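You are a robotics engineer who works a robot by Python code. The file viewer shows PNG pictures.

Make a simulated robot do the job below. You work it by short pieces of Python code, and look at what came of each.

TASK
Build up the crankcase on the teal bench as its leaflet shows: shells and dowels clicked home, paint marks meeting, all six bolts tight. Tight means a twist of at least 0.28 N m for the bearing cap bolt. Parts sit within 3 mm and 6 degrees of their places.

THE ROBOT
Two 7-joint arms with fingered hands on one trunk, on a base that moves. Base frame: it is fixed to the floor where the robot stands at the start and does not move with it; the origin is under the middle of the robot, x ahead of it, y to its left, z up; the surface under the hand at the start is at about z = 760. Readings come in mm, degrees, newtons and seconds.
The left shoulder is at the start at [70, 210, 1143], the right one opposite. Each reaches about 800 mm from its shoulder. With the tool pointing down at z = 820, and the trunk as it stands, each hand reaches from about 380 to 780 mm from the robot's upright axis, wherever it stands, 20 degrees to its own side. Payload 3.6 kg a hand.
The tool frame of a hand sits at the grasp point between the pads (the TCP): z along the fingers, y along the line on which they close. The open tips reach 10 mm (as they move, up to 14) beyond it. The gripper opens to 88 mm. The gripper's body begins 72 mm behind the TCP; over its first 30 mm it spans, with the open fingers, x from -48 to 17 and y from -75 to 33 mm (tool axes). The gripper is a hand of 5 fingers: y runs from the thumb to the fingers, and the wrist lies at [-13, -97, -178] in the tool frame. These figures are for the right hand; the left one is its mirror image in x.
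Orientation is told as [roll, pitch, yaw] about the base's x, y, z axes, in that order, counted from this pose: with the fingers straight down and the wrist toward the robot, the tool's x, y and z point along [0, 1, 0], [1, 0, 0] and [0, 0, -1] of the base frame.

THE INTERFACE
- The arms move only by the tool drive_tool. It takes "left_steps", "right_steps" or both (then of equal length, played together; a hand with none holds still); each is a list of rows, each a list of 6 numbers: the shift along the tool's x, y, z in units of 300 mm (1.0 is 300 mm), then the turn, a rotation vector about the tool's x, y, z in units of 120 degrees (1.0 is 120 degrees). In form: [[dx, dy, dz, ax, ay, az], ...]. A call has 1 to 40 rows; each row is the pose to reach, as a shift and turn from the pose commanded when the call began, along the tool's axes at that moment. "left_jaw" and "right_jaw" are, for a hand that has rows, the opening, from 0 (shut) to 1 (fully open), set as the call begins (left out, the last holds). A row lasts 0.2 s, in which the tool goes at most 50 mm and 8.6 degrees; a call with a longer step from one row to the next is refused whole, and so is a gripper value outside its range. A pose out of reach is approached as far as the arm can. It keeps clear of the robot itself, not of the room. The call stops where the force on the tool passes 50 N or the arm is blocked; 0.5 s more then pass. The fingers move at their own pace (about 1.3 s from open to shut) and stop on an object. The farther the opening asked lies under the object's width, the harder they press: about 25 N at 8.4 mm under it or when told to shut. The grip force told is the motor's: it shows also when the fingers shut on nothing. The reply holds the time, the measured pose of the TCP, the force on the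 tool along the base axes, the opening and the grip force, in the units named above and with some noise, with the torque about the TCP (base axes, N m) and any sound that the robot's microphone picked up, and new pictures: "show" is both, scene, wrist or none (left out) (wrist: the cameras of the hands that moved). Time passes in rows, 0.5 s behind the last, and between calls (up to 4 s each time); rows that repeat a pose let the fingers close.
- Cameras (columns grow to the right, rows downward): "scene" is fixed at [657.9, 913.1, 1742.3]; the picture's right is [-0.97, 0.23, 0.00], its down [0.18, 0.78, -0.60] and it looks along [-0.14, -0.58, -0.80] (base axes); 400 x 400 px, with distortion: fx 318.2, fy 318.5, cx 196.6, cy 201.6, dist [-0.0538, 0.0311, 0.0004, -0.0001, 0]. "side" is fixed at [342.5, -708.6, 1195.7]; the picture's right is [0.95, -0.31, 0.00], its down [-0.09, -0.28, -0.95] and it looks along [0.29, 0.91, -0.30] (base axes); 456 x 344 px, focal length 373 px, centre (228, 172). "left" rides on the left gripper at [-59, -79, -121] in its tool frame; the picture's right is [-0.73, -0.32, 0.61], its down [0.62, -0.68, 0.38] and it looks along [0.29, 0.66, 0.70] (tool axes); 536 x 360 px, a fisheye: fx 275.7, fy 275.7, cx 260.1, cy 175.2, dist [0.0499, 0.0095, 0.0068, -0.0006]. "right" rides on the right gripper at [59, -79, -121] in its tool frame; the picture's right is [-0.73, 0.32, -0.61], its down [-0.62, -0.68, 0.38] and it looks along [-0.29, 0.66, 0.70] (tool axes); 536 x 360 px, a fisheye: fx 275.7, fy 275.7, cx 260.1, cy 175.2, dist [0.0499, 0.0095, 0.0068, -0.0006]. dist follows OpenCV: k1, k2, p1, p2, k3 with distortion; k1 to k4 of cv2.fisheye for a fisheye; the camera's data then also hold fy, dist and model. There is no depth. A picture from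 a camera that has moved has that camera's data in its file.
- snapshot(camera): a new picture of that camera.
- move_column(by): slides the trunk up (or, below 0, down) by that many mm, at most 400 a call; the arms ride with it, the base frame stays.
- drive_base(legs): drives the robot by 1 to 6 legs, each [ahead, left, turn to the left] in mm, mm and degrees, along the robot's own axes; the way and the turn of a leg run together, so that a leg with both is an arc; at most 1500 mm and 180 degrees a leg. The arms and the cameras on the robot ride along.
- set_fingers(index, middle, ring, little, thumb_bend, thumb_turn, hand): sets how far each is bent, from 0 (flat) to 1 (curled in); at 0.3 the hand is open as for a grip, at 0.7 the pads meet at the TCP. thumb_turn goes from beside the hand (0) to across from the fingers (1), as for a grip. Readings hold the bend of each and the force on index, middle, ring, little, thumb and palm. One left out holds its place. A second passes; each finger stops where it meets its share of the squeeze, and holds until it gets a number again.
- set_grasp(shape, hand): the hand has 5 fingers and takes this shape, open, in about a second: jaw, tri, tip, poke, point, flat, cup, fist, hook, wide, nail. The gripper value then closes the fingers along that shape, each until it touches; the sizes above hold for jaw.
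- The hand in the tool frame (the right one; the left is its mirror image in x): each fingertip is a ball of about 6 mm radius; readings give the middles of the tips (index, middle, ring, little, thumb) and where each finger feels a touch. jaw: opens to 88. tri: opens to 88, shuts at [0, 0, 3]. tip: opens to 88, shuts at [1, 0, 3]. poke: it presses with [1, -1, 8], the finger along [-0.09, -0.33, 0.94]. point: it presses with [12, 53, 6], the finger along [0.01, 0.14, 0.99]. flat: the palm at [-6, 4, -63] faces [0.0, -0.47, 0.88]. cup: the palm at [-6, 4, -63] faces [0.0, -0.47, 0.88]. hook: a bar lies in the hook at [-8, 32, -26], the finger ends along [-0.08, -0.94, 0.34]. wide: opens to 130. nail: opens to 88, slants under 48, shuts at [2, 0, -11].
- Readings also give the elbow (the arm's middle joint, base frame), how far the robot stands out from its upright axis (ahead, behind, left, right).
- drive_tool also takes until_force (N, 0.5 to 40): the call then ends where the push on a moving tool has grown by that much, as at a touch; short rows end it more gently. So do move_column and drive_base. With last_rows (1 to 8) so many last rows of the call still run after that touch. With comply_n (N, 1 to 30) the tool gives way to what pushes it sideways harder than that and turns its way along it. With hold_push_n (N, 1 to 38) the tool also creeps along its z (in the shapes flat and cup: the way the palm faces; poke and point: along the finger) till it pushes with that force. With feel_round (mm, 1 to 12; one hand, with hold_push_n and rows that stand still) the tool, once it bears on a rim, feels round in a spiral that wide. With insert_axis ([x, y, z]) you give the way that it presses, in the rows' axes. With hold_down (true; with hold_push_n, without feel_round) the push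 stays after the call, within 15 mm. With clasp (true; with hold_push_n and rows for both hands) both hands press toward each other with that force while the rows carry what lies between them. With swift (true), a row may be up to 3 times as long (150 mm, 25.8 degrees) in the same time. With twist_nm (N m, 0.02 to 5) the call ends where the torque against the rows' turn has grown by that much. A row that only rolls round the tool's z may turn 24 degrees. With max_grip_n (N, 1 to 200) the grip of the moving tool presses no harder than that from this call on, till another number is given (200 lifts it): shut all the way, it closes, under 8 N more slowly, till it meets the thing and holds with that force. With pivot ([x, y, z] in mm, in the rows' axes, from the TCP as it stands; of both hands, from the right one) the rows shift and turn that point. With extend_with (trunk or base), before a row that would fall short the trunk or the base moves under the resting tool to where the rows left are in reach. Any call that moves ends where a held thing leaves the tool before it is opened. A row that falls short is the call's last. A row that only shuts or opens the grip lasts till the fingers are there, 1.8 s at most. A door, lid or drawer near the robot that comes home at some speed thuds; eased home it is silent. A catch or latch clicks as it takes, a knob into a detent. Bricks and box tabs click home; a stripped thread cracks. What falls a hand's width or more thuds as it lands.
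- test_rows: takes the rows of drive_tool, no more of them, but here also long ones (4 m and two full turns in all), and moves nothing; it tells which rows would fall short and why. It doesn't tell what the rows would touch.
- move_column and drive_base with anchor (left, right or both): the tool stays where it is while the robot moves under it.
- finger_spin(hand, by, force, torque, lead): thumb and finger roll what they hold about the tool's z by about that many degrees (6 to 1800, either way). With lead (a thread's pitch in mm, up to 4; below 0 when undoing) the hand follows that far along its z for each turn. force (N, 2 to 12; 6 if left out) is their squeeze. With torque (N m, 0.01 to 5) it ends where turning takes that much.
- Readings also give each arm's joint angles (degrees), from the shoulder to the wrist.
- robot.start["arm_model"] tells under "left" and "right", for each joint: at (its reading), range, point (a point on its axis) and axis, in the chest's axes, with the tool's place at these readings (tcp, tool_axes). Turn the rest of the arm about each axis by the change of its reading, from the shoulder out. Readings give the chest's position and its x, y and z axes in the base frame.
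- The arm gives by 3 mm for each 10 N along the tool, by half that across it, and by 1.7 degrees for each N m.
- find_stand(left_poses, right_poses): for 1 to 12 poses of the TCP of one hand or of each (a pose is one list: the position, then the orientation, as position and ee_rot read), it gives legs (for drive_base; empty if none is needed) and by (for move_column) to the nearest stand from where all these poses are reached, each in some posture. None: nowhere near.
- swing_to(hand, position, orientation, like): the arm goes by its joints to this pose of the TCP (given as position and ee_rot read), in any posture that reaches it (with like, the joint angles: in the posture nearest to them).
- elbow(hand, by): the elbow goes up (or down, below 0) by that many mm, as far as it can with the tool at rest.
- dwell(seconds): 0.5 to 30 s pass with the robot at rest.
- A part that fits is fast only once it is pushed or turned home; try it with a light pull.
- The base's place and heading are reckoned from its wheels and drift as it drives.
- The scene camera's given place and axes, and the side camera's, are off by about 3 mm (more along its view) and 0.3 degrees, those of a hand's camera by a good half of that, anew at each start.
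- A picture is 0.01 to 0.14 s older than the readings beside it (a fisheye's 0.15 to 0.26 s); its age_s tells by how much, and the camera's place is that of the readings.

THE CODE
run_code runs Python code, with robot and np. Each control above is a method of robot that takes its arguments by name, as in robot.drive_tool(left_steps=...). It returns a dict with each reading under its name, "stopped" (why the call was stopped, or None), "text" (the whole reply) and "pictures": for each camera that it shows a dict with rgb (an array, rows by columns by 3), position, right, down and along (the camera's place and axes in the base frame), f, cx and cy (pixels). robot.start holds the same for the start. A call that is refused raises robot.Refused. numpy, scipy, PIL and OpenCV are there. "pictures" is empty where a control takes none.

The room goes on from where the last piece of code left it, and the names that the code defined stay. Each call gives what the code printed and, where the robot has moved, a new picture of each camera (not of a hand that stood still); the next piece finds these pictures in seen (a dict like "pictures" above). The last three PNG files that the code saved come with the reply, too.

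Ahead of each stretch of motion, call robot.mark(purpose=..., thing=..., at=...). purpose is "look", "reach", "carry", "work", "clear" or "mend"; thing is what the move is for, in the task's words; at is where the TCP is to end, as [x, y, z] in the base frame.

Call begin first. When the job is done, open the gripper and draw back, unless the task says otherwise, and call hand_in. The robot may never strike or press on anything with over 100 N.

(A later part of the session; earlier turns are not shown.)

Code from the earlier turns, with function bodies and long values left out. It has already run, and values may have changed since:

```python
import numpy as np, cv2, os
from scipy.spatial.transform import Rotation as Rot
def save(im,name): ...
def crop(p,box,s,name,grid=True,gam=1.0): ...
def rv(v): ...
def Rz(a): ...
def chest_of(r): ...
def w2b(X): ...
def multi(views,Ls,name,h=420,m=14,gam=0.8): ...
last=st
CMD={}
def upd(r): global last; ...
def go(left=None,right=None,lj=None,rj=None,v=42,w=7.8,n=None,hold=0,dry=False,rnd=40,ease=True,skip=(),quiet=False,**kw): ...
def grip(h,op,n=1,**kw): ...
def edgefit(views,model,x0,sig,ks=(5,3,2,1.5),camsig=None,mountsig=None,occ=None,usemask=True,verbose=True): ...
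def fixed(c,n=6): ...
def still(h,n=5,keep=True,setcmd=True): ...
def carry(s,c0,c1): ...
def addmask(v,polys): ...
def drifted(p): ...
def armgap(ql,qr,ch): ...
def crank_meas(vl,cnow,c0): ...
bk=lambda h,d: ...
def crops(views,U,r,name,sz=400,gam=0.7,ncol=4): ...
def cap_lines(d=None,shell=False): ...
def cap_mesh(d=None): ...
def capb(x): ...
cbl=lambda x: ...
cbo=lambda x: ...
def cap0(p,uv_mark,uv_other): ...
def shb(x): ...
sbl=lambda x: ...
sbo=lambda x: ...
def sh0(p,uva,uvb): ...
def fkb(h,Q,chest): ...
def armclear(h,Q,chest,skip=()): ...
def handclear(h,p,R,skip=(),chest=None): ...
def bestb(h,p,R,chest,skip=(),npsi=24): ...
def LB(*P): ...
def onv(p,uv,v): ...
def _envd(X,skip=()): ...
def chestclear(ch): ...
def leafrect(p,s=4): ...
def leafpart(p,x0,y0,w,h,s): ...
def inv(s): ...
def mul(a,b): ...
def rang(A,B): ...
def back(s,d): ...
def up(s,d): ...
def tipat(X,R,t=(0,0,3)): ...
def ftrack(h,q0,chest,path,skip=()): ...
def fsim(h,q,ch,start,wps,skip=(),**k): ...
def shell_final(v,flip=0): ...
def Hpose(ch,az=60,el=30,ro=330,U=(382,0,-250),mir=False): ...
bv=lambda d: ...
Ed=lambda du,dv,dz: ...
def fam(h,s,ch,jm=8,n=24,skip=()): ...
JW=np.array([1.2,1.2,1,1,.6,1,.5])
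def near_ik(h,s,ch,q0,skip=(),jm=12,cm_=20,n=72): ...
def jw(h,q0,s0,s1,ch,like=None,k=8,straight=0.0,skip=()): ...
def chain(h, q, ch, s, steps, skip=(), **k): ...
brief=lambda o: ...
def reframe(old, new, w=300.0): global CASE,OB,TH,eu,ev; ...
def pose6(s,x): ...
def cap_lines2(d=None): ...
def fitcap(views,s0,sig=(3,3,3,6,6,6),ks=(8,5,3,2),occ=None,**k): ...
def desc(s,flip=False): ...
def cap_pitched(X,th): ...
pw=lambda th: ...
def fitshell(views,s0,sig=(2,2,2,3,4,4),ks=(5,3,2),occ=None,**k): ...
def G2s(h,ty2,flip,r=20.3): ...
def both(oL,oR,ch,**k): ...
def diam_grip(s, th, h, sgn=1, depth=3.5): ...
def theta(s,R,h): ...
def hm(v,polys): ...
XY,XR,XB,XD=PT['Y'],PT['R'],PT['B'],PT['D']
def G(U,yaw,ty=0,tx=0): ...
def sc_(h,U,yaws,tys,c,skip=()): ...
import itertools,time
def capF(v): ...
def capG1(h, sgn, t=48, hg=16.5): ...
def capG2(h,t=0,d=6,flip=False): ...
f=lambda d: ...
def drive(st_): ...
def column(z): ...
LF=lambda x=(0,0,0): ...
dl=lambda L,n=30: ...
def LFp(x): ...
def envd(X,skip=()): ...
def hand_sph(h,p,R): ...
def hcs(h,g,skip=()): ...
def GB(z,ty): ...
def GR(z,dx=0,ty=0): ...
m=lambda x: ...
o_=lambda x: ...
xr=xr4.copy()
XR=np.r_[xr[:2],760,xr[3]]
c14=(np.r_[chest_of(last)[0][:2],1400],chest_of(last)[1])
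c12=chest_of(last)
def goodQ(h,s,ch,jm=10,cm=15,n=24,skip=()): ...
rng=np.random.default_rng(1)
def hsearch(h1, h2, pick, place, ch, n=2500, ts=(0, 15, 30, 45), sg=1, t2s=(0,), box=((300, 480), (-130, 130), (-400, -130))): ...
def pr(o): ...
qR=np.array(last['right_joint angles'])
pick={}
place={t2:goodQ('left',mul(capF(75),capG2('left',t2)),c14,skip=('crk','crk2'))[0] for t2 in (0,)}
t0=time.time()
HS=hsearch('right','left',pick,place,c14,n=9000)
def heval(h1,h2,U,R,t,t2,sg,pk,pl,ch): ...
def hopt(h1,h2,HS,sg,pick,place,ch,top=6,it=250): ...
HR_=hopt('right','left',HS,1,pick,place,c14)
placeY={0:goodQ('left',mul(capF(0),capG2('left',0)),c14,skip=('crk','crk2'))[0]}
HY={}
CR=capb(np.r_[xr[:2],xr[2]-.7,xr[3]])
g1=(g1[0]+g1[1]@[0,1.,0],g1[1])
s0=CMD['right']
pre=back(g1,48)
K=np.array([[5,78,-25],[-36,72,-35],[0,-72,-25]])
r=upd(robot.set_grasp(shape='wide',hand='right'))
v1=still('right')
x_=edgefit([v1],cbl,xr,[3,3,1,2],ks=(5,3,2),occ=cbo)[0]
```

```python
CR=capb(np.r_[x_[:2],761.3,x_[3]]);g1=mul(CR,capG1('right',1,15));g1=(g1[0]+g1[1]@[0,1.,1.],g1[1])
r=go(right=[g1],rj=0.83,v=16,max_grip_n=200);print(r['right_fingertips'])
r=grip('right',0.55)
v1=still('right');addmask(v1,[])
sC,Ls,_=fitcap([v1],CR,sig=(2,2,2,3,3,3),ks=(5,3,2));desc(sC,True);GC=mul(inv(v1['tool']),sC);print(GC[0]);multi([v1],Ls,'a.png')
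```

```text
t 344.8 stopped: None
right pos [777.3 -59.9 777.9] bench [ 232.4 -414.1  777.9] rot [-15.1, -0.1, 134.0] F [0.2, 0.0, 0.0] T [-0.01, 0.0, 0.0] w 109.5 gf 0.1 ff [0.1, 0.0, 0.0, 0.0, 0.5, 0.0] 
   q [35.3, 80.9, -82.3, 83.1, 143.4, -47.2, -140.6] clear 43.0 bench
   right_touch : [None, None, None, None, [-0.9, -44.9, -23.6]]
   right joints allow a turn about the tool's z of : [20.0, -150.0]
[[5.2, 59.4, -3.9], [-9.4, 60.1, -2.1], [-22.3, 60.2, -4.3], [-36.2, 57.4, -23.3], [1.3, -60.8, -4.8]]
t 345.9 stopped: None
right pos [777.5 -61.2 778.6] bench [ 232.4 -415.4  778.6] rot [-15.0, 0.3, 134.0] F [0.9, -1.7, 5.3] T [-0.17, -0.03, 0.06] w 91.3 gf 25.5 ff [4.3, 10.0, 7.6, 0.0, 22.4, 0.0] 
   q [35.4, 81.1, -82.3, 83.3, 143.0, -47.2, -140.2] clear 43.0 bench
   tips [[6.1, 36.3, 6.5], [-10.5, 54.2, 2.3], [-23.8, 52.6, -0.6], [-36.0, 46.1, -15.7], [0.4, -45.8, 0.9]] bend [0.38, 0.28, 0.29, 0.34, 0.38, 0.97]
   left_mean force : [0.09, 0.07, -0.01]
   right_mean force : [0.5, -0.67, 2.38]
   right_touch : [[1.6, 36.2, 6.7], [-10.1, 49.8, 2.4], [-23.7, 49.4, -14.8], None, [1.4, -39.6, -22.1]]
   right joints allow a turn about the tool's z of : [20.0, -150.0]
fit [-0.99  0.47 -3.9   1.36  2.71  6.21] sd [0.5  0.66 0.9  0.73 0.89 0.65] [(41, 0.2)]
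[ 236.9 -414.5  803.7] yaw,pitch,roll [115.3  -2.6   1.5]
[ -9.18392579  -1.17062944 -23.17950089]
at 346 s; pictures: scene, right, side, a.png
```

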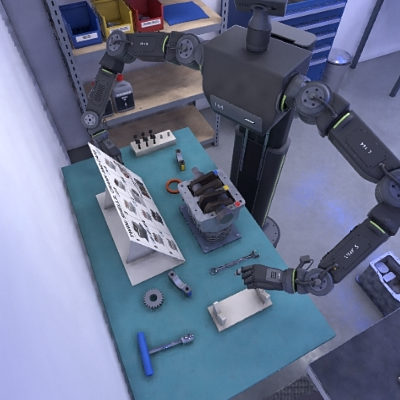

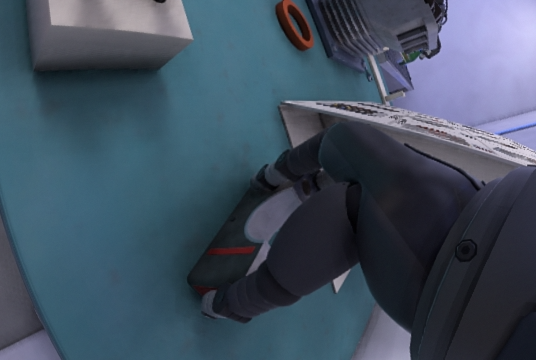

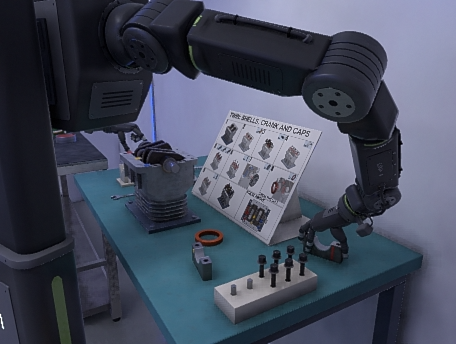

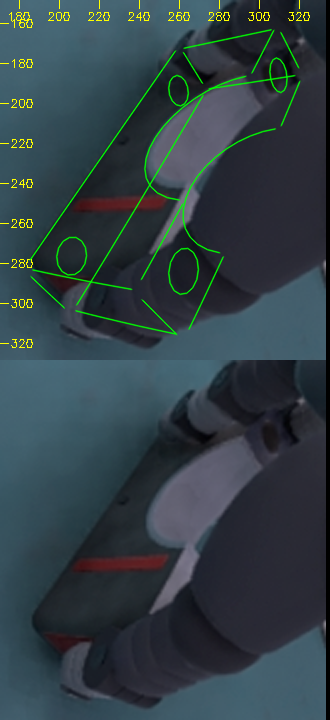

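```python
s0=CMD['right']
robot.mark(purpose='carry',thing='red bearing cap',at=[float(a) for a in up(s0,170)[0]])
r=go(right=[up(s0,10)],v=5,hold=2);print(r['right_fingertips'],r['right_touch'],r['right_mean force'])
v2=still('right');sd=fixed('side',10)
save(np.hstack([crop(v1,(160,130,340,340),4,None,gam=.55),crop(v2,(160,130,340,340),4,None,gam=.55)]),'a.png');save(crop(sd,(280,200,380,280),10,None,gam=.6),'b.png')
```

```text
t 347.8 stopped: None
right pos [778.5 -60.2 788.4] bench [ 233.5 -414.7  788.4] rot [-15.0, 0.0, 133.9] F [-0.5, -0.4, -3.8] T [-0.06, -0.02, 0.01] w 80.3 gf 25.1 ff [4.6, 20.8, 16.8, 0.0, 38.0, 0.0] 
   q [35.8, 82.4, -81.8, 85.1, 142.5, -47.4, -139.1] clear 52.0 bench
   left_mean force : [0.08, -0.04, -0.1]
   right_mean force : [-0.02, 0.24, -3.55]
   right_touch : [[2.5, 38.1, 5.8], [-10.1, 51.3, 2.4], [-22.9, 51.6, -5.0], None, [1.3, -37.5, -21.2]]
   right joints allow a turn about the tool's z of : [20.0, -120.0]
[[7.2, 37.9, 5.7], [-9.4, 55.4, 1.8], [-23.1, 54.7, -1.9], [-36.4, 44.0, -14.2], [0.2, -44.7, 1.4]] [[2.5, 38.1, 5.8], [-10.1, 51.3, 2.4], [-22.9, 51.6, -5.0], None, [1.3, -37.5, -21.2]] [-0.02, 0.24, -3.55]
at 348 s; pictures: scene, right, side, a.png, b.png
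```

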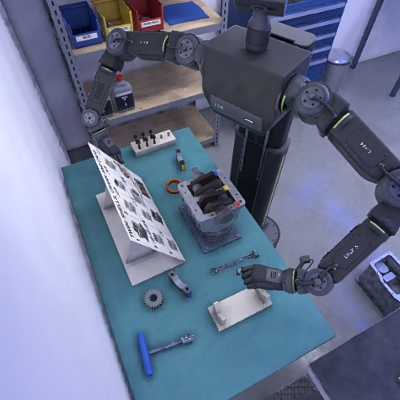

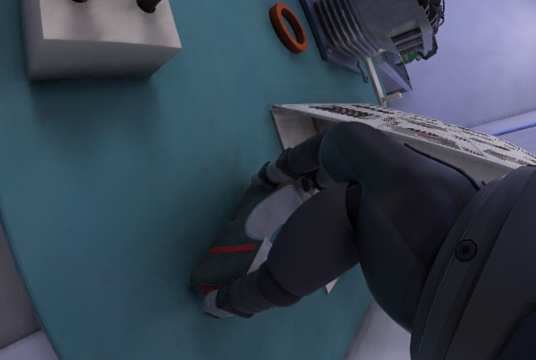

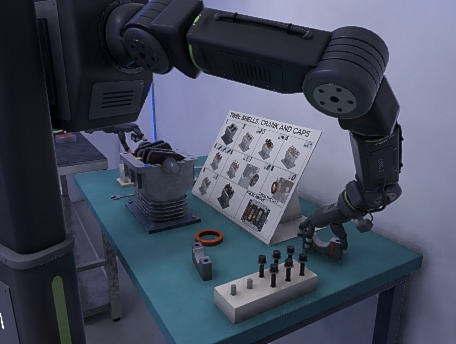

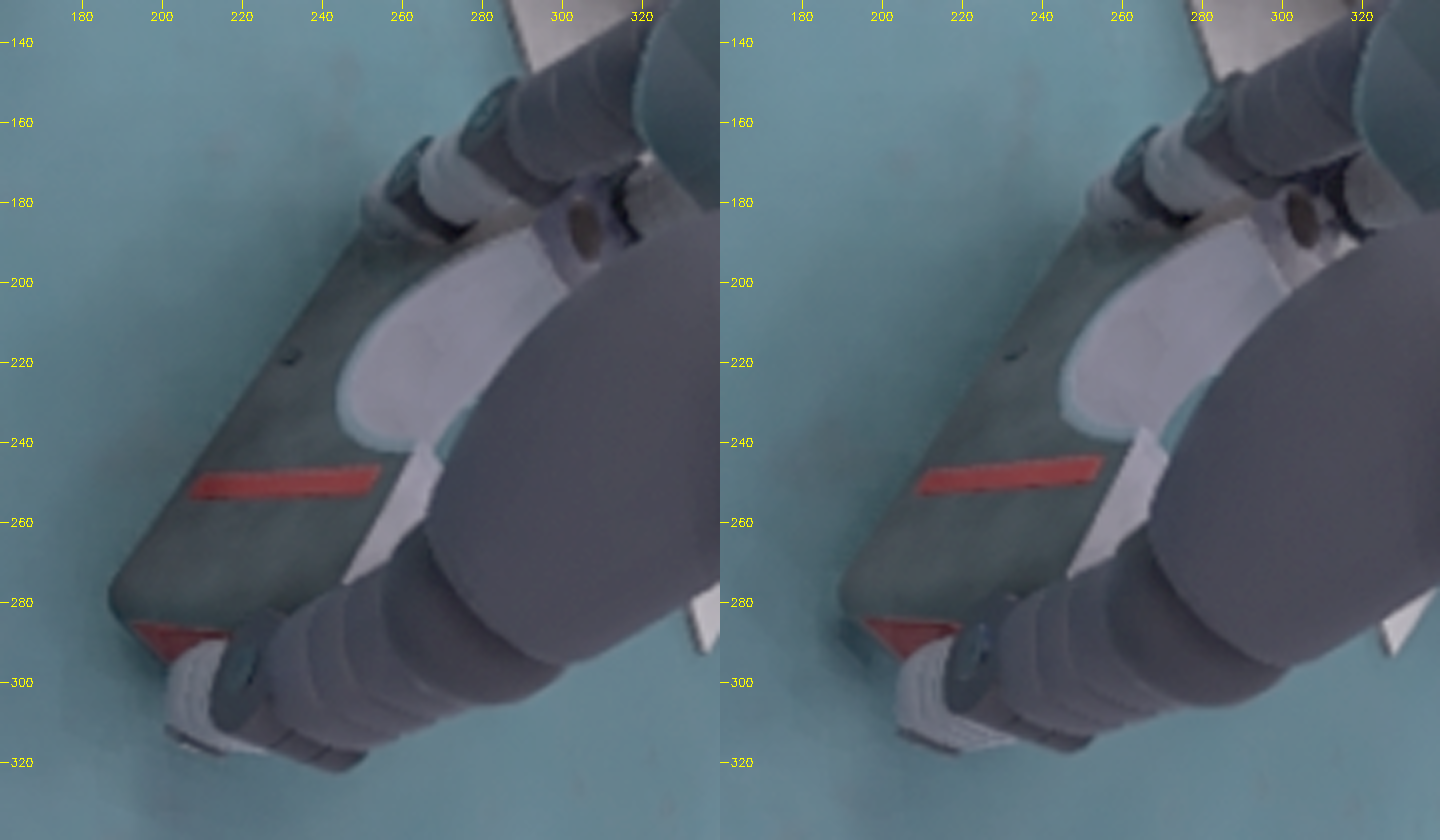

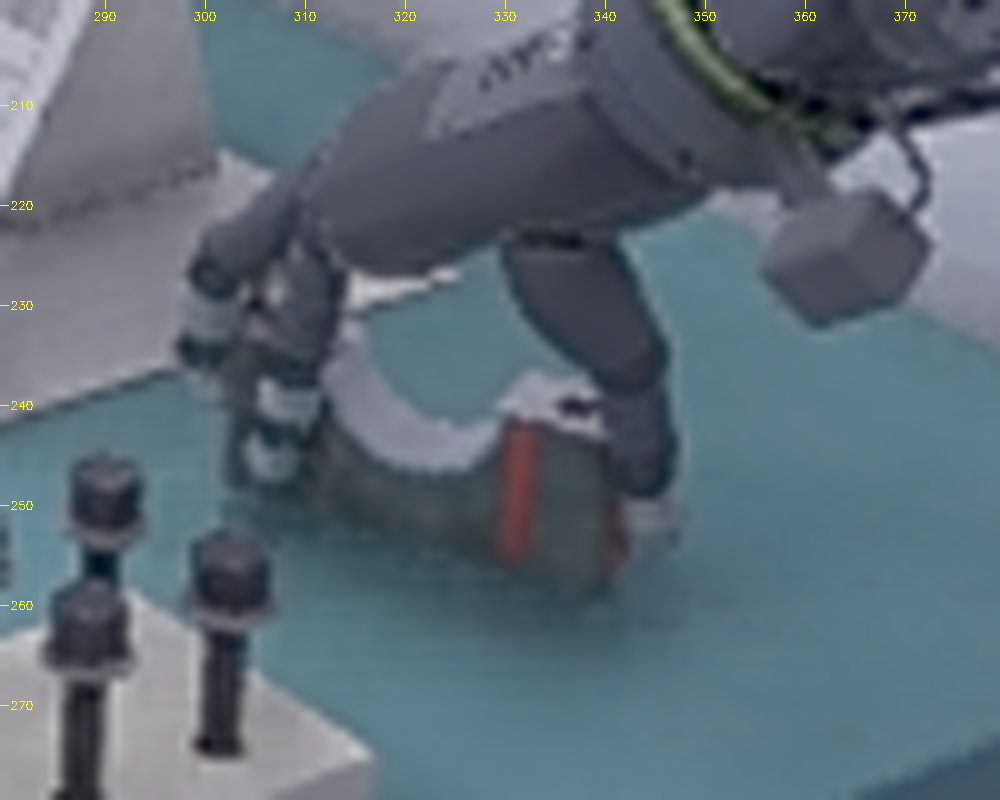

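```python
hm(v2,[[(250,172),(252,188),(276,190),(292,180),(300,174),(312,176),(316,196),(290,222),(268,250),(262,262),(246,276),(226,280),(219,290),(204,292),(200,330),(536,360),(536,100),(290,120)]])
T_=v2['tool'];best=None
G0=mul(inv(g1),CR)
Gi=(G0[0]+[-5,6.5,1],rv([0,0,7])@G0[1])
sC,Ls,_=fitcap([v2],mul(T_,Gi),sig=(3,3,3,6,4,4),ks=(8,5,3,2));desc(sC,True);GC=mul(inv(T_),sC);print(GC[0],GC[1].round(3))
multi([v2,drifted(sd)],Ls,'a.png',h=450)
print((np.array([t for t in last['right_touch'] if t is not None])-GC[0])@GC[1])
```

```text
fit [-2.21 -1.54 -0.29  2.85  0.39  2.4 ] sd [0.38 0.45 0.53 0.68 0.63 0.49] [(66, 0.6)]
[ 237.1 -408.6  810.1] yaw,pitch,roll [112.4  -2.1   3.1]
[-11.02461046   3.47611859 -19.62623688] [[-0.163 -0.939  0.303]
 [ 0.987 -0.157  0.045]
 [ 0.005  0.306  0.952]]
[[ 31.85143888 -10.47457605  30.01210441]
 [ 48.12798909  -2.0091559   22.78364849]
 [ 48.35835156   7.83308054  12.15456975]
 [-42.71185085  -5.43623813   0.12446523]]
at 348 s; pictures: a.png
```

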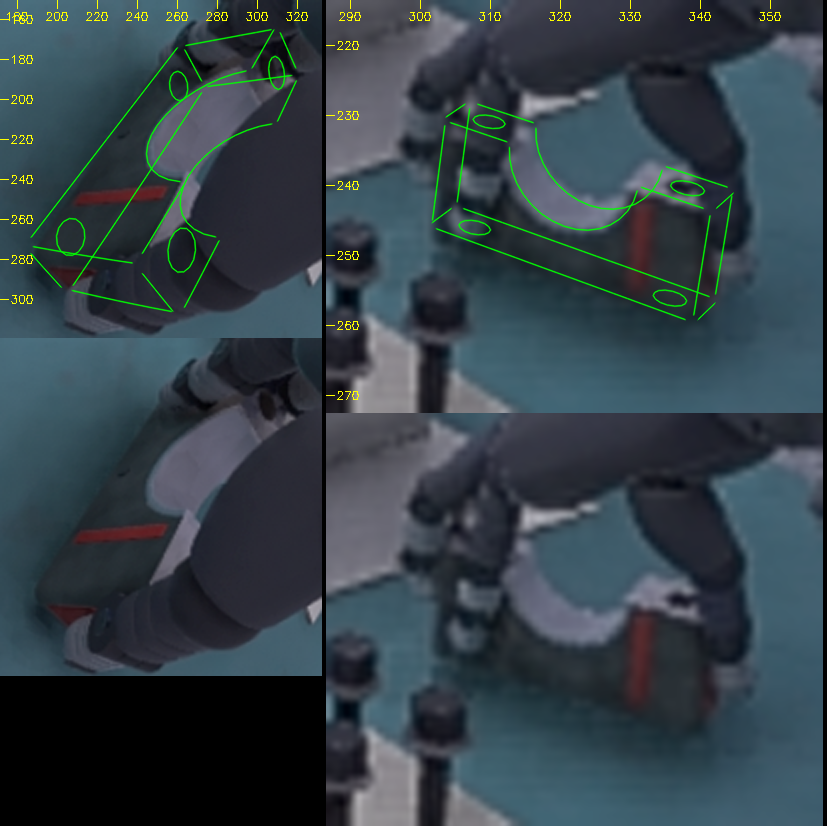

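```python
ch=chest_of(last);c14=(np.r_[ch[0][:2],1400],ch[1]);qL=np.array(last['left_joint angles']);qR=np.array(last['right_joint angles'])
R0_=carry(CMD['right'],ch,c14);L0=carry(CMD['left'],ch,c14)
def simH(U,Rr,likeR,likeL,v=75):
    S=(c14[0]+c14[1]@U,c14[1]@Rr);PR=mul(S,inv(GC));PL=mul(S,capG2('left'))
    oR=chain('right',qR,c14,R0_,[('j',PR,likeR)]);oL=chain('left',qL,c14,L0,[('j',back(PL,110),likeL),back(PL,42)])
    o2=chain('left',oL['q'],c14,back(PL,42),[PL]);F=mul(capF(v),capG2('left'))
    o3=chain('left',o2['q'],c14,PL,[back(PL,30),('j',up(F,90)),up(F,3)],skip=('crk','crk2'))
    o4=chain('right',oR['q'],c14,PR,[back(PR,60)])
    return S,oR,oL,o2,o3,o4
for o in HR_[:4]:
    S,oR,oL,o2,o3,o4=simH(o['U'],o['R'],o['q1'],[46,44,-46,107,-65,45,135]);print(w2b(S[0]).round())
    for a in (oR,oL,o2,o3,o4): print('  ',brief(a))
```

```text
[ 184.   52. 1229.]
   {'q': [15, 19, -37, 100, 164, -22, -29], 'jm': 0.0, 'c': 36.0, 'hc': 30.0, 'err': 0.9, 'n': 22.0}
   {'q': [78, 57, -83, 104, -23, 37, 106], 'jm': 33.0, 'c': 219.0, 'hc': 220.0, 'err': 0.6, 'n': 11.0}
   {'q': [75, 53, -84, 103, -24, 33, 104], 'jm': 40.0, 'c': 269.0, 'hc': 224.0, 'err': 0.5, 'n': 3.0}
   {'q': [73, 46, -119, 106, -72, 36, 104], 'jm': 28.0, 'c': 178.0, 'hc': 59.0, 'err': 0.3, 'n': 12.0}
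   {'q': [12, 23, -32, 95, 164, -31, -26], 'jm': 0.0, 'c': 90.0, 'hc': 92.0, 'err': 0.8, 'n': 3.0}
[ 180.   39. 1227.]
   {'q': [13, 21, -36, 102, 164, -22, -25], 'jm': 0.0, 'c': 38.0, 'hc': 32.0, 'err': 0.9, 'n': 22.0}
   {'q': [80, 58, -85, 108, -26, 32, 112], 'jm': 34.0, 'c': 218.0, 'hc': 220.0, 'err': 0.5, 'n': 12.0}
   {'q': [76, 53, -86, 107, -27, 28, 109], 'jm': 36.0, 'c': 261.0, 'hc': 222.0, 'err': 0.5, 'n': 3.0}
   {'q': [74, 46, -119, 106, -71, 35, 104], 'jm': 27.0, 'c': 178.0, 'hc': 59.0, 'err': 0.5, 'n': 12.0}
   {'q': [10, 25, -31, 97, 164, -32, -23], 'jm': 0.0, 'c': 90.0, 'hc': 92.0, 'err': 0.7, 'n': 3.0}
[ 194.   34. 1258.]
   {'q': [25, 32, -43, 105, 164, -17, -25], 'jm': 0.0, 'c': 51.0, 'hc': 28.0, 'err': 0.9, 'n': 20.0}
   {'q': [69, 59, -76, 108, -9, 32, 88], 'jm': 35.0, 'c': 218.0, 'hc': 219.0, 'err': 0.4, 'n': 12.0}
   {'q': [66, 53, -77, 106, -10, 28, 85], 'jm': 36.0, 'c': 258.0, 'hc': 230.0, 'err': 0.5, 'n': 3.0}
   {'q': [77, 44, -124, 106, -68, 33, 102], 'jm': 23.0, 'c': 178.0, 'hc': 59.0, 'err': 0.5, 'n': 13.0}
   {'q': [21, 36, -37, 101, 164, -27, -23], 'jm': 0.0, 'c': 93.0, 'hc': 95.0, 'err': 0.6, 'n': 3.0}
[ 155.   44. 1197.]
   {'q': [7, 19, -36, 103, 164, -19, -33], 'jm': 0.0, 'c': 41.0, 'hc': 35.0, 'err': 0.9, 'n': 22.0}
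   {'q': [73, 59, -84, 106, -20, 39, 103], 'jm': 33.0, 'c': 218.0, 'hc': 219.0, 'err': 0.5, 'n': 11.0}
   {'q': [70, 55, -85, 105, -21, 34, 100], 'jm': 39.0, 'c': 264.0, 'hc': 225.0, 'err': 0.5, 'n': 3.0}
   {'q': [73, 46, -118, 106, -72, 36, 104], 'jm': 27.0, 'c': 178.0, 'hc': 59.0, 'err': 0.5, 'n': 11.0}
   {'q': [3, 23, -31, 100, 164, -28, -30], 'jm': 0.0, 'c': 114.0, 'hc': 116.0, 'err': 0.5, 'n': 3.0}
at 348 s; pictures: none, as the robot has not moved
```

```python
def hcost(U,Rr,h1,h2,G1_,q1,q2,s1,s2,ch,v,like1=None,like2=None,pre1=[]):
    S=(ch[0]+ch[1]@U,ch[1]@Rr);P1_=mul(S,inv(G1_));P2_=mul(S,capG2(h2))
    try:
        o1=chain(h1,q1,ch,s1,pre1+[('j',P1_,like1)]);o4=chain(h1,o1['q'],ch,P1_,[back(P1_,50)])
        o2=chain(h2,q2,ch,s2,[('j',back(P2_,100),like2),back(P2_,42),P2_]);F=mul(capF(v),capG2(h2))
        o3=chain(h2,o2['q'],ch,P2_,[back(P2_,20),('j',up(F,90)),up(F,3)],skip=('crk','crk2'))
    except TypeError: return 1e9,None
    O=(o1,o2,o3,o4)
    c=max(o1['n'],o2['n'])+o3['n']+sum(1.0*max(0,18-o['jm'])+.3*max(0,40-min(o['c'],o['hc']))*(i>0)+.2*o['err'] for i,o in enumerate(O))+12*np.hypot(Rr[2,1],1.6*Rr[2,0])+.5*max(0,25-min(o1['c'],o1['hc']))
    return c,O
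def htune(U,Rr,*a,it=60,**k):
    c,O=hcost(U,Rr,*a,**k)
    for i in range(it):
        s=1 if i<it*.6 else .5
        U2=np.clip(U+rng.normal(0,20*s,3),[330,-130,-380],[490,130,-130]);R2=rv(rng.normal(0,7*s,3))@Rr;c2,O2=hcost(U2,R2,*a,**k)
        if c2<c: c,O,U,Rr=c2,O2,U2,R2
    print(round(c,1),U.round(),'back',Rr[:,2].round(2),'x',Rr[:,0].round(2))
    for o in O or (): print('   ',brief(o))
    return c,U,Rr,O
t0=time.time();TR=[]
for o in (HR_[3],HR_[2],HR_[5]):
    TR.append(htune(o['U'],o['R'],'right','left',GC,qR,qL,R0_,L0,c14,75,like1=o['q1'],like2=[70,55,-85,105,-21,34,100],it=90));print(time.time()-t0)
```

```text
74.0 [ 414.   11. -188.] back [-0.02  0.3   0.96] x [ 0.99  0.11 -0.02]
    {'q': [-7, 0, -25, 98, 164, -43, -34], 'jm': 0.0, 'c': 37.0, 'hc': 39.0, 'err': 0.6, 'n': 24.0}
    {'q': [98, 50, -102, 121, -64, 31, 151], 'jm': 21.0, 'c': 213.0, 'hc': 171.0, 'err': 0.7, 'n': 13.0}
    {'q': [71, 47, -116, 106, -74, 37, 105], 'jm': 22.0, 'c': 178.0, 'hc': 59.0, 'err': 0.7, 'n': 10.0}
    {'q': [-7, 2, -21, 91, 164, -52, -32], 'jm': 0.0, 'c': 43.0, 'hc': 48.0, 'err': 0.3, 'n': 3.0}
23.180792570114136
75.0 [ 464.  -50. -222.] back [0.01 0.46 0.89] x [ 1.   -0.02 -0.  ]
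    {'q': [-2, 7, -19, 92, 164, -45, -36], 'jm': 0.0, 'c': 26.0, 'hc': 28.0, 'err': 0.6, 'n': 23.0}
    {'q': [84, 38, -97, 101, -41, 31, 117], 'jm': 36.0, 'c': 219.0, 'hc': 181.0, 'err': 0.6, 'n': 13.0}
    {'q': [76, 45, -122, 106, -69, 34, 103], 'jm': 25.0, 'c': 178.0, 'hc': 59.0, 'err': 0.5, 'n': 10.0}
    {'q': [-2, 8, -15, 85, 164, -53, -34], 'jm': 0.0, 'c': 75.0, 'hc': 77.0, 'err': 0.4, 'n': 3.0}
44.36590361595154
74.4 [ 410.  -47. -211.] back [-0.1   0.36  0.93] x [ 0.98 -0.11  0.15]
    {'q': [-9, 0, -16, 94, 164, -57, -44], 'jm': 0.0, 'c': 29.0, 'hc': 31.0, 'err': 0.6, 'n': 23.0}
    {'q': [94, 41, -103, 117, -61, 26, 133], 'jm': 24.0, 'c': 207.0, 'hc': 170.0, 'err': 0.6, 'n': 14.0}
    {'q': [74, 46, -119, 106, -71, 35, 104], 'jm': 26.0, 'c': 178.0, 'hc': 59.0, 'err': 0.3, 'n': 10.0}
    {'q': [-8, 1, -12, 86, 164, -65, -41], 'jm': 0.0, 'c': 50.0, 'hc': 55.0, 'err': 0.4, 'n': 3.0}
64.4406349658966
at 348 s; pictures: none, as the robot has not moved
```

```python
o=HR_[3];S=(c14[0]+c14[1]@o['U'],c14[1]@o['R']);fam('right',mul(S,inv(GC)),c14,jm=3,n=48)
oR=chain('right',qR,c14,R0_,[('j',mul(S,inv(GC)),o['q1'])]);print(oR['Q'].round())
```

```text
[ -4  -8 -10 103 104 -42   9] elbow [  74. -164. -304.]
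    [ -5 -14  -6 103  98 -48  11] elbow [  70. -136. -299.]
    [ -6 -19  -1 103  93 -54  11] elbow [  69. -109. -291.]
    [  78   26 -132  103  -78  -74 -102] elbow [ 342. -329.  -76.]
    [  73   30 -125  103  -83  -68 -103] elbow [ 328. -344.  -96.]
    [  67   33 -117  103  -87  -63 -103] elbow [ 313. -357. -116.]
    [  61   35 -108  103  -91  -57 -103] elbow [ 296. -366. -137.]
    [  54   37 -100  103  -96  -51 -103] elbow [ 278. -371. -158.]
    [  47   37  -90  103 -101  -45 -102] elbow [ 259. -373. -179.]
    [  40   37  -81  103 -108  -39  -99] elbow [ 239. -372. -199.]
    [  33   35  -72  103 -115  -33  -96] elbow [ 219. -367. -218.]
    [  26   33  -64  103 -125  -28  -90] elbow [ 199. -358. -237.]
    [  20   30  -56  103 -137  -23  -81] elbow [ 180. -346. -253.]
    [  15   27  -49  103 -154  -20  -67] elbow [ 161. -331. -268.]
    [  4  14 -30 103 144 -22 -16] elbow [ 112. -269. -299.]
    [  1   9 -25 103 129 -26  -5] elbow [  99. -245. -305.]
    [ -1   3 -20 103 119 -31   2] elbow [  88. -219. -307.]
    [ -3  -2 -15 103 111 -37   6] elbow [  80. -192. -307.]
    [  -6  -19   -1  103  -87   54 -169] elbow [  69. -109. -291.]
    [  78   26 -132  103  102   74   78] elbow [ 342. -329.  -76.]
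    [  73   30 -125  103   97   68   77] elbow [ 328. -344.  -96.]
    [  67   33 -117  103   93   63   77] elbow [ 313. -357. -116.]
    [  61   35 -108  103   89   57   77] elbow [ 296. -366. -137.]
    [  54   37 -100  103   84   51   77] elbow [ 278. -371. -158.]
    [ 47  37 -90 103  79  45  78] elbow [ 259. -373. -179.]
    [ 40  37 -81 103  72  39  81] elbow [ 239. -372. -199.]
    [ 33  35 -72 103  65  33  84] elbow [ 219. -367. -218.]
    [ 26  33 -64 103  55  28  90] elbow [ 199. -358. -237.]
    [ 20  30 -56 103  43  23  99] elbow [ 180. -346. -253.]
    [ 15  27 -49 103  26  20 113] elbow [ 161. -331. -268.]
    [ 11  23 -42 103   4  19 130] elbow [ 143. -313. -281.]
    [  7  18 -36 103 -18  19 149] elbow [ 127. -292. -291.]
    [  4  14 -30 103 -36  22 164] elbow [ 112. -269. -299.]
[[  36.   81.  -82.   86.  142.  -47. -135.]
 [  37.   77.  -82.   87.  143.  -45. -129.]
 [  38.   73.  -82.   88.  144.  -44. -123.]
 [  38.   70.  -82.   89.  146.  -42. -118.]
 [  38.   66.  -82.   89.  149.  -40. -113.]
 [  38.   63.  -82.   90.  152.  -38. -108.]
 [  37.   60.  -81.   91.  155.  -36. -103.]
 [  36.   57.  -79.   92.  157.  -34.  -99.]
 [  34.   54.  -77.   93.  160.  -32.  -94.]
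 [  32.   51.  -74.   94.  161.  -31.  -89.]
 [  30.   48.  -70.   95.  162.  -30.  -84.]
 [  27.   45.  -67.   96.  163.  -28.  -79.]
 [  25.   42.  -63.   97.  163.  -27.  -74.]
 [  22.   39.  -59.   98.  164.  -26.  -68.]
 [  20.   36.  -56.   98.  164.  -25.  -63.]
 [  18.   33.  -52.   99.  164.  -24.  -58.]
 [  15.   31.  -49.  100.  164.  -23.  -53.]
 [  13.   28.  -45.  101.  164.  -22.  -47.]
 [  11.   25.  -42.  101.  164.  -22.  -42.]
 [   9.   22.  -39.  102.  164.  -21.  -37.]
 [   7.   20.  -37.  103.  164.  -20.  -34.]
 [   7.   19.  -36.  103.  164.  -19.  -33.]]
at 348 s; pictures: none, as the robot has not moved
```

```python
def Sof(U,el,az=0,ch=None):
    ch=ch or c14;return (ch[0]+ch[1]@np.array(U,float),ch[1]@Rz(az)@rv([-el,0,0]))
res=[]
for U in itertools.product((390,430,470),(-60,0,60),(-280,-230,-180)):
  for el in (15,30,45):
    for az in (-15,0,15):
        S=Sof(U,el,az);PR=mul(S,inv(GC));PL=mul(S,capG2('left'))
        Q1,m1=goodQ('right',PR,c14);k=(Q1[:,5]>0)&(Q1[:,2]<-55)&(Q1[:,2]>-105) if len(Q1) else []
        if not np.any(k): continue
        Q2,m2=goodQ('left',PL,c14);k2=(Q2[:,5]>0)&(Q2[:,2]<-55)&(Q2[:,2]>-105) if len(Q2) else []
        if not np.any(k2): continue
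        hc=handclear('right',*PR,chest=c14)[0]
        res.append((min(m1[k].max(),m2[k2].max(),30)-el/4+min(hc,60)/6,U,el,az,round(hc),Q1[k][m1[k].argmax()].round(),Q2[k2][m2[k2].argmax()].round(),armclear('right',Q1[k][m1[k].argmax()][None],c14).round()))
for r_ in sorted(res,key=lambda a:-a[0])[:8]: print(r_)
```

```text
(32.5, (390, 0, -180), 30, -15, 97, array([ 10.,  28., -62., 112.,  61.,  50.,  61.]), array([ 82.,  49., -88., 111., -36.,  47., 110.]), array([96.]))
(32.5, (430, -60, -180), 30, -15, 113, array([ 11.,  35., -55., 110.,  60.,  49.,  72.]), array([  94.,   35., -103.,   98.,  -20.,   42.,   99.]), array([112.]))
(32.5, (430, 0, -230), 30, 0, 62, array([ 14.,  26., -58.,  94.,  39.,  49.,  97.]), array([ 57.,  48., -66., 111., -64.,  43., 127.]), array([61.]))
(32.5, (430, 0, -180), 30, 0, 103, array([ 16.,  29., -58., 104.,  47.,  42.,  90.]), array([ 63.,  49., -66., 113., -62.,  45., 134.]), array([102.]))
(32.5, (430, 60, -180), 30, 0, 85, array([ 19.,  20., -62.,  99.,  50.,  41.,  83.]), array([ 62.,  58., -64., 113., -52.,  49., 123.]), array([84.]))
(32.5, (470, 0, -230), 30, 0, 73, array([ 20.,  24., -58.,  87.,  39.,  49., 102.]), array([ 76.,  46., -89., 101., -40.,  37., 110.]), array([72.]))
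(32.5, (470, 0, -180), 30, 0, 111, array([ 21.,  27., -57.,  97.,  47.,  42.,  95.]), array([ 83.,  47., -89., 103., -40.,  39., 116.]), array([110.]))
(32.5, (470, 60, -230), 30, 15, 73, array([ 25.,  16., -59.,  77.,  22.,  49., 122.]), array([ 54.,  58., -63., 113., -67.,  35., 134.]), array([73.]))
at 348 s; pictures: none, as the robot has not moved
```

```python
S=Sof((440,-10,-200),33);PR=mul(S,inv(GC));PL=mul(S,capG2('left'))
qH=near_ik('right',PR,c14,np.array([25,32,-70,102,58,46,85]));print(qH.round(),w2b(S[0]).round())
def swingchk(h,q0,q1,ch,skip=()):
    t=np.linspace(0,1,13);Q=q0+(q1-q0)*t[:,None];p,R,_=fkb(h,Q,ch)
    for i in range(len(t)): print(w2b(p[i]).round(),hcs(h,(p[i],R[i]),skip)[0],round(handclear(h,p[i],R[i],skip,ch)[0]),armclear(h,Q[i:i+1],ch,skip).round(),round(float(min(v.min() for v in envd(p[i][None],skip).values()))))
swingchk('right',qR,qH,c14)
oL=chain('left',qL,c14,L0,[('j',back(PL,110),[70,50,-80,108,-45,42,115]),back(PL,42)]);print(brief(oL),min(armgap(q,qH,c14) for q in oL['Q']))
```

```text
[ 24.  34. -67. 101.  54.  48.  87.] [ 151.    7. 1199.]
[ 233. -415.  960.] (70.1, 'leaf', 13) 70 [145.] 104
[ 236. -388.  938.] (33.8, 'leaf', 13) 34 [146.] 75
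[ 241. -355.  922.] (-2.4, 'leaf', 13) -2 [112.] 41
[ 246. -314.  913.] (-15.9, 'leaf', 9) -16 [81.] 2
[ 249. -266.  911.] (-15.8, 'leaf', 7) -16 [58.] 6
[ 250. -214.  918.] (-15.6, 'leaf', 7) -16 [48.] 3
[ 248. -160.  937.] (-17.0, 'leaf', 9) -17 [52.] 0
[ 242. -107.  966.] (-12.4, 'leaf', 13) -12 [63.] 20
[ 231.  -59. 1006.] (8.5, 'leaf', 13) 8 [76.] 50
[ 215.  -21. 1056.] (39.5, 'leaf', 13) 39 [92.] 89
[ 194.    4. 1111.] (76.9, 'leaf', 9) 77 [108.] 136
[ 170.   15. 1167.] (114.4, 'crk2', 0) 114 [113.] 186
[ 143.   12. 1220.] (101.5, 'crk', 0) 102 [100.] 235
{'q': [83, 54, -89, 111, -36, 36, 114], 'jm': 33.0, 'c': 219.0, 'hc': 214.0, 'err': 0.5, 'n': 12.0} 102.44322311673893
at 348 s; pictures: none, as the robot has not moved
```

```python
from scipy.interpolate import CubicSpline
def qpath(h,Qs,ch,s0,s1,k=14):
    Qs=np.array(Qs,float);t=np.linspace(0,1,k+1);Q=CubicSpline(np.linspace(0,1,len(Qs)),Qs,bc_type='natural')(t);p,R,_=fkb(h,Q,ch)
    e0=Rot.from_matrix(s0[1]@R[0].T).as_rotvec();e1=Rot.from_matrix(s1[1]@R[-1].T).as_rotvec()
    W=[(p[i]+(1-a)*(s0[0]-p[0])+a*(s1[0]-p[-1]),Rot.from_rotvec((1-a)*e0+a*e1).as_matrix()@R[i]) for i,a in enumerate(t)][1:];W[-1]=s1;return W
for qm in ([40,72,-85,112,100,0,-28],[45,70,-88,110,95,0,-26],[50,70,-90,108,80,0,-26],[45,72,-88,108,110,0,-30]):
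    W=qpath('right',[qR,qm,qH],c14,R0_,PR);o=fsim('right',qR,c14,R0_,W,rnd=10);print(qm,brief(o))
print(o['Q'].round());print([w2b(w_[0]).round().tolist() for w_ in W])
```

```text
[40, 72, -85, 112, 100, 0, -28] {'q': [-5, 6, -22, 101, 156, -36, -35], 'jm': 8.0, 'c': 95.0, 'hc': 29.0, 'err': 0.5, 'n': 26.0}
[45, 70, -88, 110, 95, 0, -26] {'q': [-5, 6, -22, 101, 156, -36, -34], 'jm': 8.0, 'c': 95.0, 'hc': 17.0, 'err': 0.5, 'n': 26.0}
[50, 70, -90, 108, 80, 0, -26] {'q': [-4, 8, -24, 101, 159, -35, -37], 'jm': 5.0, 'c': 96.0, 'hc': 0.0, 'err': 0.5, 'n': 27.0}
[45, 72, -88, 108, 110, 0, -30] {'q': [-5, 6, -22, 101, 155, -36, -34], 'jm': 9.0, 'c': 94.0, 'hc': 10.0, 'err': 0.7, 'n': 26.0}
[[  37.   82.  -82.   87.  141.  -45. -133.]
 [  38.   82.  -83.   90.  138.  -40. -122.]
 [  39.   81.  -84.   93.  135.  -35. -110.]
 [  41.   81.  -85.   96.  132.  -30.  -99.]
 [  42.   80.  -86.   99.  129.  -25.  -87.]
 [  44.   79.  -88.  101.  126.  -20.  -76.]
 [  46.   78.  -90.  103.  123.  -15.  -66.]
 [  48.   76.  -92.  105.  122.  -10.  -57.]
 [  50.   74.  -94.  107.  123.   -5.  -50.]
 [  47.   73.  -91.  108.  127.   -1.  -48.]
 [  39.   70.  -81.  108.  130.    1.  -47.]
 [  31.   67.  -71.  109.  131.    2.  -45.]
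 [  23.   63.  -60.  109.  131.    1.  -42.]
 [  16.   58.  -52.  109.  131.    0.  -41.]
 [  11.   52.  -44.  108.  132.   -2.  -40.]
 [   7.   46.  -38.  108.  133.   -5.  -40.]
 [   4.   40.  -33.  107.  134.   -8.  -40.]
 [   2.   34.  -30.  107.  136.  -11.  -40.]
 [  -0.   29.  -27.  106.  139.  -15.  -40.]
 [  -1.   24.  -25.  105.  141.  -18.  -40.]
 [  -2.   20.  -24.  104.  144.  -22.  -40.]
 [  -3.   16.  -23.  104.  147.  -25.  -39.]
 [  -4.   12.  -22.  103.  150.  -29.  -38.]
 [  -4.    9.  -22.  102.  152.  -33.  -36.]
 [  -5.    7.  -22.  101.  154.  -35.  -34.]
 [  -5.    6.  -22.  101.  155.  -36.  -34.]]
[[234.0, -392.0, 959.0], [234.0, -367.0, 961.0], [235.0, -338.0, 966.0], [236.0, -305.0, 973.0], [237.0, -269.0, 983.0], [237.0, -230.0, 996.0], [237.0, -187.0, 1012.0], [233.0, -143.0, 1032.0], [227.0, -99.0, 1057.0], [215.0, -58.0, 1086.0], [200.0, -25.0, 1120.0], [182.0, -1.0, 1155.0], [162.0, 11.0, 1189.0], [143.0, 13.0, 1220.0]]
at 348 s; pictures: none, as the robot has not moved
```

```python
column(1400);r=upd(robot.set_grasp(shape='tri',hand='left'));print(r['right_finger forces'],r['right_touch'])
c14=chest_of(last);qL=np.array(last['left_joint angles']);qR=np.array(last['right_joint angles']);R0_=CMD['right'];L0=CMD['left']
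S=Sof((440,-10,-200),33);PR=mul(S,inv(GC));PL=mul(S,capG2('left'))
W=qpath('right',[qR,[40,72,-85,112,110,0,-35],qH],c14,R0_,PR);a=np.linspace(0,1,len(W)+1)[1:]
W=[(w_[0]+np.sin(np.pi*t**.8)*bv([-25,0,50]),w_[1]) for w_,t in zip(W,a)]
oR=fsim('right',qR,c14,R0_,W,rnd=10);oR['W']=W
oL=chain('left',qL,c14,L0,[('j',back(PL,110),[70,50,-80,108,-45,42,115]),back(PL,42)]);print(brief(oR),brief(oL));gp=both(oL,oR,c14,rnd=10);print(gp)
if oR['jm']>2 and min(oR['hc'],oR['c'])>40 and min(gp)>30:
    robot.mark(purpose='carry',thing='red bearing cap',at=[float(x) for x in PR[0]])
    r=go(left=oL['W'],right=oR['W'],lj=0.45,rnd=10,w=7.2);print(r.get('right_touch'),r['right_fingertips'])
    vL=still('left');vR=still('right');save(crop(vL,(150,100,420,340),4,None,gam=.6),'a.png');save(crop(vR,(150,100,420,340),4,None,gam=.6),'b.png')
```

```text
None [251.0, 76.3, 1402.1] 351.1
[4.2, 21.4, 16.2, 0.1, 37.8, 0.0] [[1.8, 37.9, 6.4], [-9.8, 51.2, 1.0], [-23.0, 50.8, -6.2], None, [1.3, -37.7, -21.0]]
{'q': [17, 31, -58, 101, 45, 43, 93], 'jm': 20.0, 'c': 100.0, 'hc': 59.0, 'err': 0.9, 'n': 26.0} {'q': [84, 54, -89, 111, -36, 36, 114], 'jm': 33.0, 'c': 220.0, 'hc': 214.0, 'err': 0.5, 'n': 12.0}
[513, 513, 513, 513, 513, 496, 463, 431, 401, 373, 346, 321, 298, 278, 259, 243, 229, 218, 209, 202, 196, 174, 150, 127, 111, 103]
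t 358.5 stopped: None
left pos [ 579.8  368.7 1266. ] bench [ 131.5   46.9 1266. ] rot [-0.3, -33.0, -52.4] F [0.1, 0.4, -0.8] T [-0.01, 0.03, -0.03] w 39.9 gf 0.0 ff [0.0, 0.0, 0.0, 0.0, 0.1, 0.0] 
   q [83.1, 54.0, -88.7, 111.8, -37.0, 35.9, 115.2] clear 210.0 self
right pos [ 591.9  336.1 1222.7] bench [ 136.3   12.4 1222.7] rot [129.7, -7.3, 31.4] F [-0.2, 0.4, -5.3] T [0.0, 0.0, 0.02] w 79.5 gf 24.0 ff [1.6, 19.7, 15.4, 0.0, 34.7, 0.0] 
   q [16.1, 31.1, -58.1, 102.1, 44.6, 42.8, 92.0] clear 100.0 crk
   right_touch : [[0.1, 38.6, 6.5], [-10.5, 51.6, 1.6], [-24.1, 51.2, -7.1], None, [1.1, -38.7, -19.7]]
   left joints allow a turn about the tool's z of : [360.0, -50.0]
   right joints allow a turn about the tool's z of : [70.0, -60.0]
[[0.1, 38.6, 6.5], [-10.5, 51.6, 1.6], [-24.1, 51.2, -7.1], None, [1.1, -38.7, -19.7]] [[4.5, 38.6, 5.2], [-11.4, 54.2, 3.4], [-23.8, 53.6, -1.5], [-36.9, 42.7, -14.3], [0.2, -44.7, 1.4]]
at 359 s; pictures: scene, right, left, side, a.png, b.png
```

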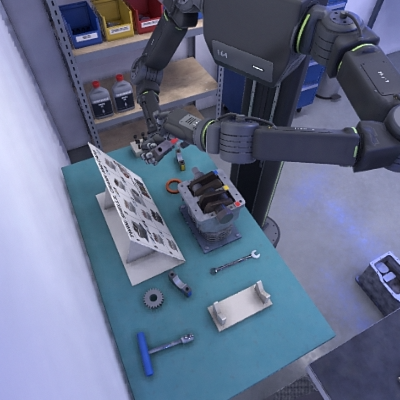

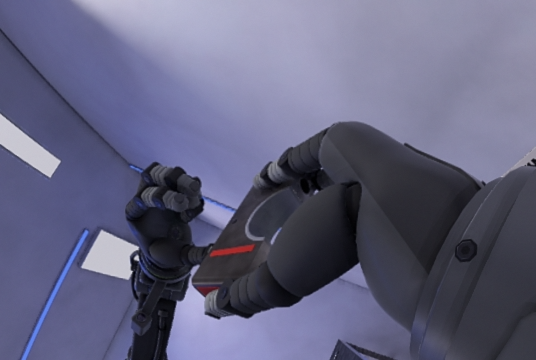

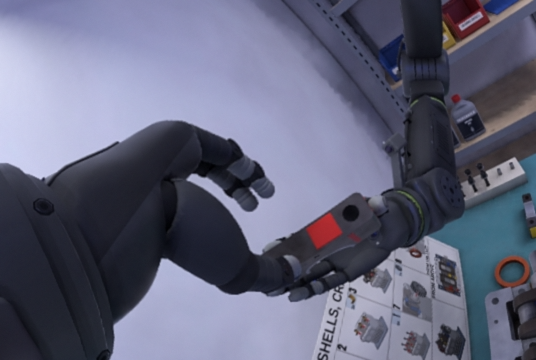

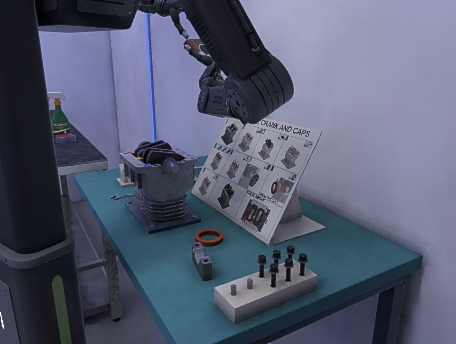

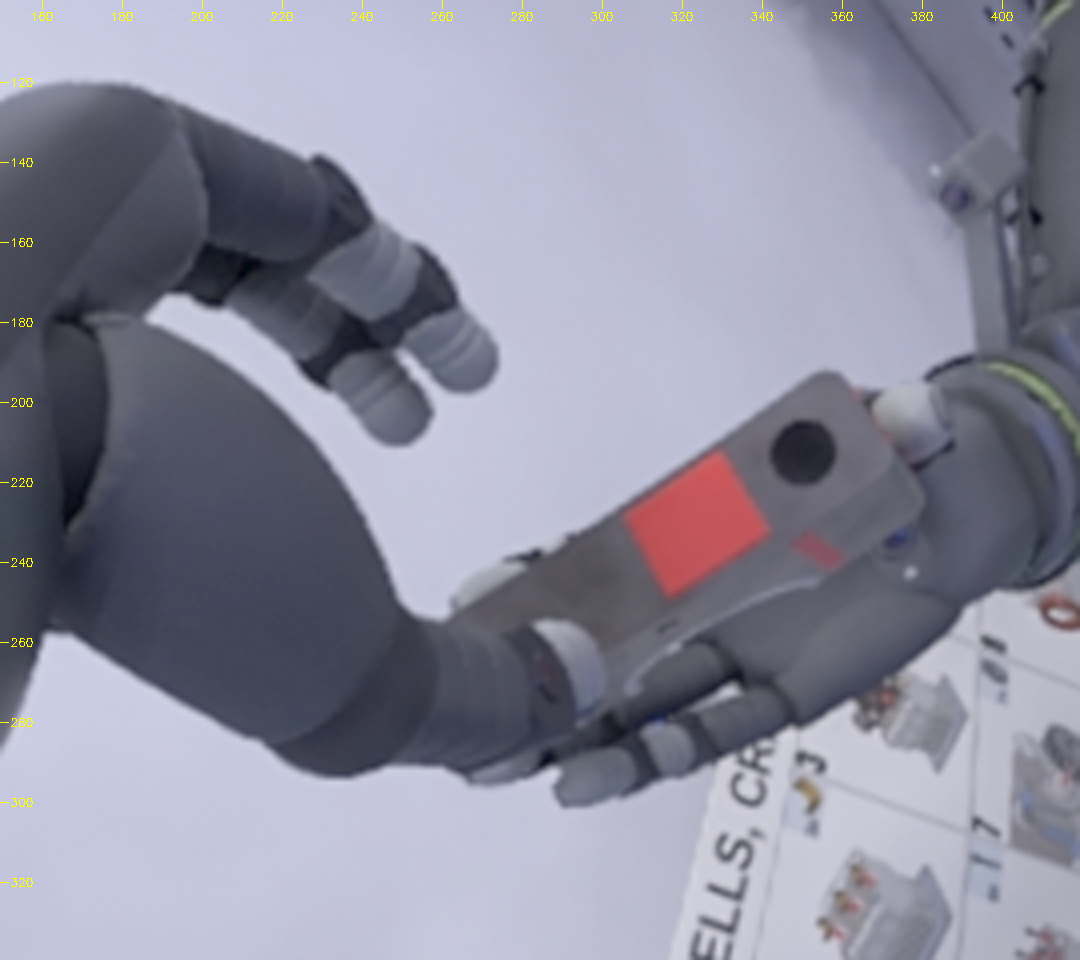

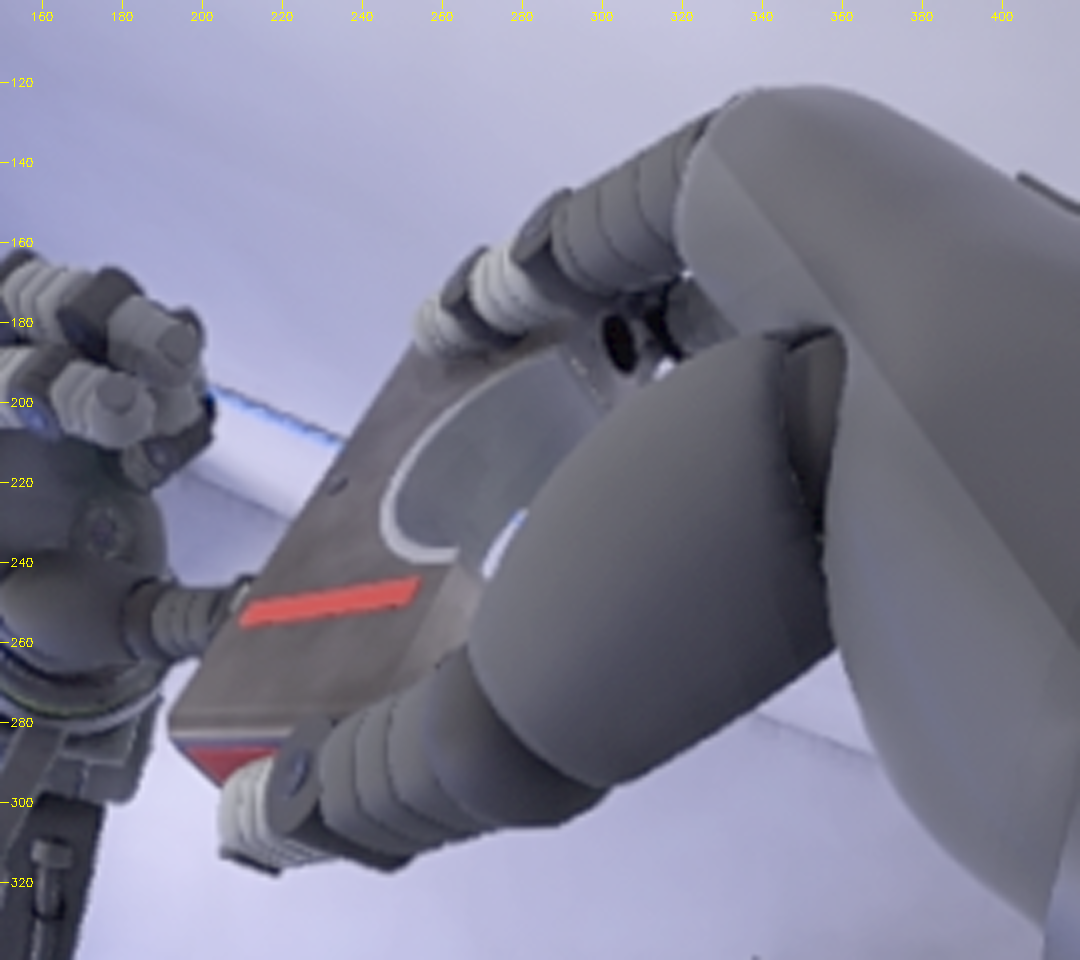

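```python
hm(vL,[[(150,170),(230,200),(252,248),(270,236),(276,243),(265,253),(292,251),(303,264),(298,278),(306,278),(330,262),(345,256),(400,240),(400,330),(150,330)],[(366,192),(400,185),(400,215),(380,220),(366,208)]])
S0=mul(vR['tool'],GC)
sC,Ls,_=fitcap([vL],S0,sig=(4,4,4,5,5,5),ks=(10,6,4,2,1.5));desc(sC);E=mul(inv(vL['tool']),sC);print(E[0],Rot.from_matrix(mul(inv(S0),sC)[1]).as_rotvec(degrees=True))
vR['mask']=v2['mask'];sC2,Ls2,_=fitcap([vL,vR],sC,sig=(4,4,4,5,5,5),ks=(5,3,2,1.5),camsig=(.7,.25));desc(sC2)
multi([vL,vR],Ls,'a.png',h=450)
```

```text
fit [ 3.93 -0.85  3.14 -7.24 -2.24 -1.69] sd [0.5  0.56 1.43 0.48 0.81 0.43] [(72, 0.23)]
[ 148.5    9.2 1205.7] yaw,pitch,roll [ 25.1  -3.1 -40.1]
[-1.00564485  1.38995218 73.050559  ] [-7.23708014 -2.24392712 -1.69477568]
fit [-0.16  2.8   2.16  2.59  0.42 -0.3 ] sd [0.7  0.77 0.84 0.38 0.48 0.35] [(68, 0.3), (65, 0.22)]
[ 146.9   12.3 1205.6] yaw,pitch,roll [ 24.6  -3.  -37.4]
at 359 s; pictures: a.png
```

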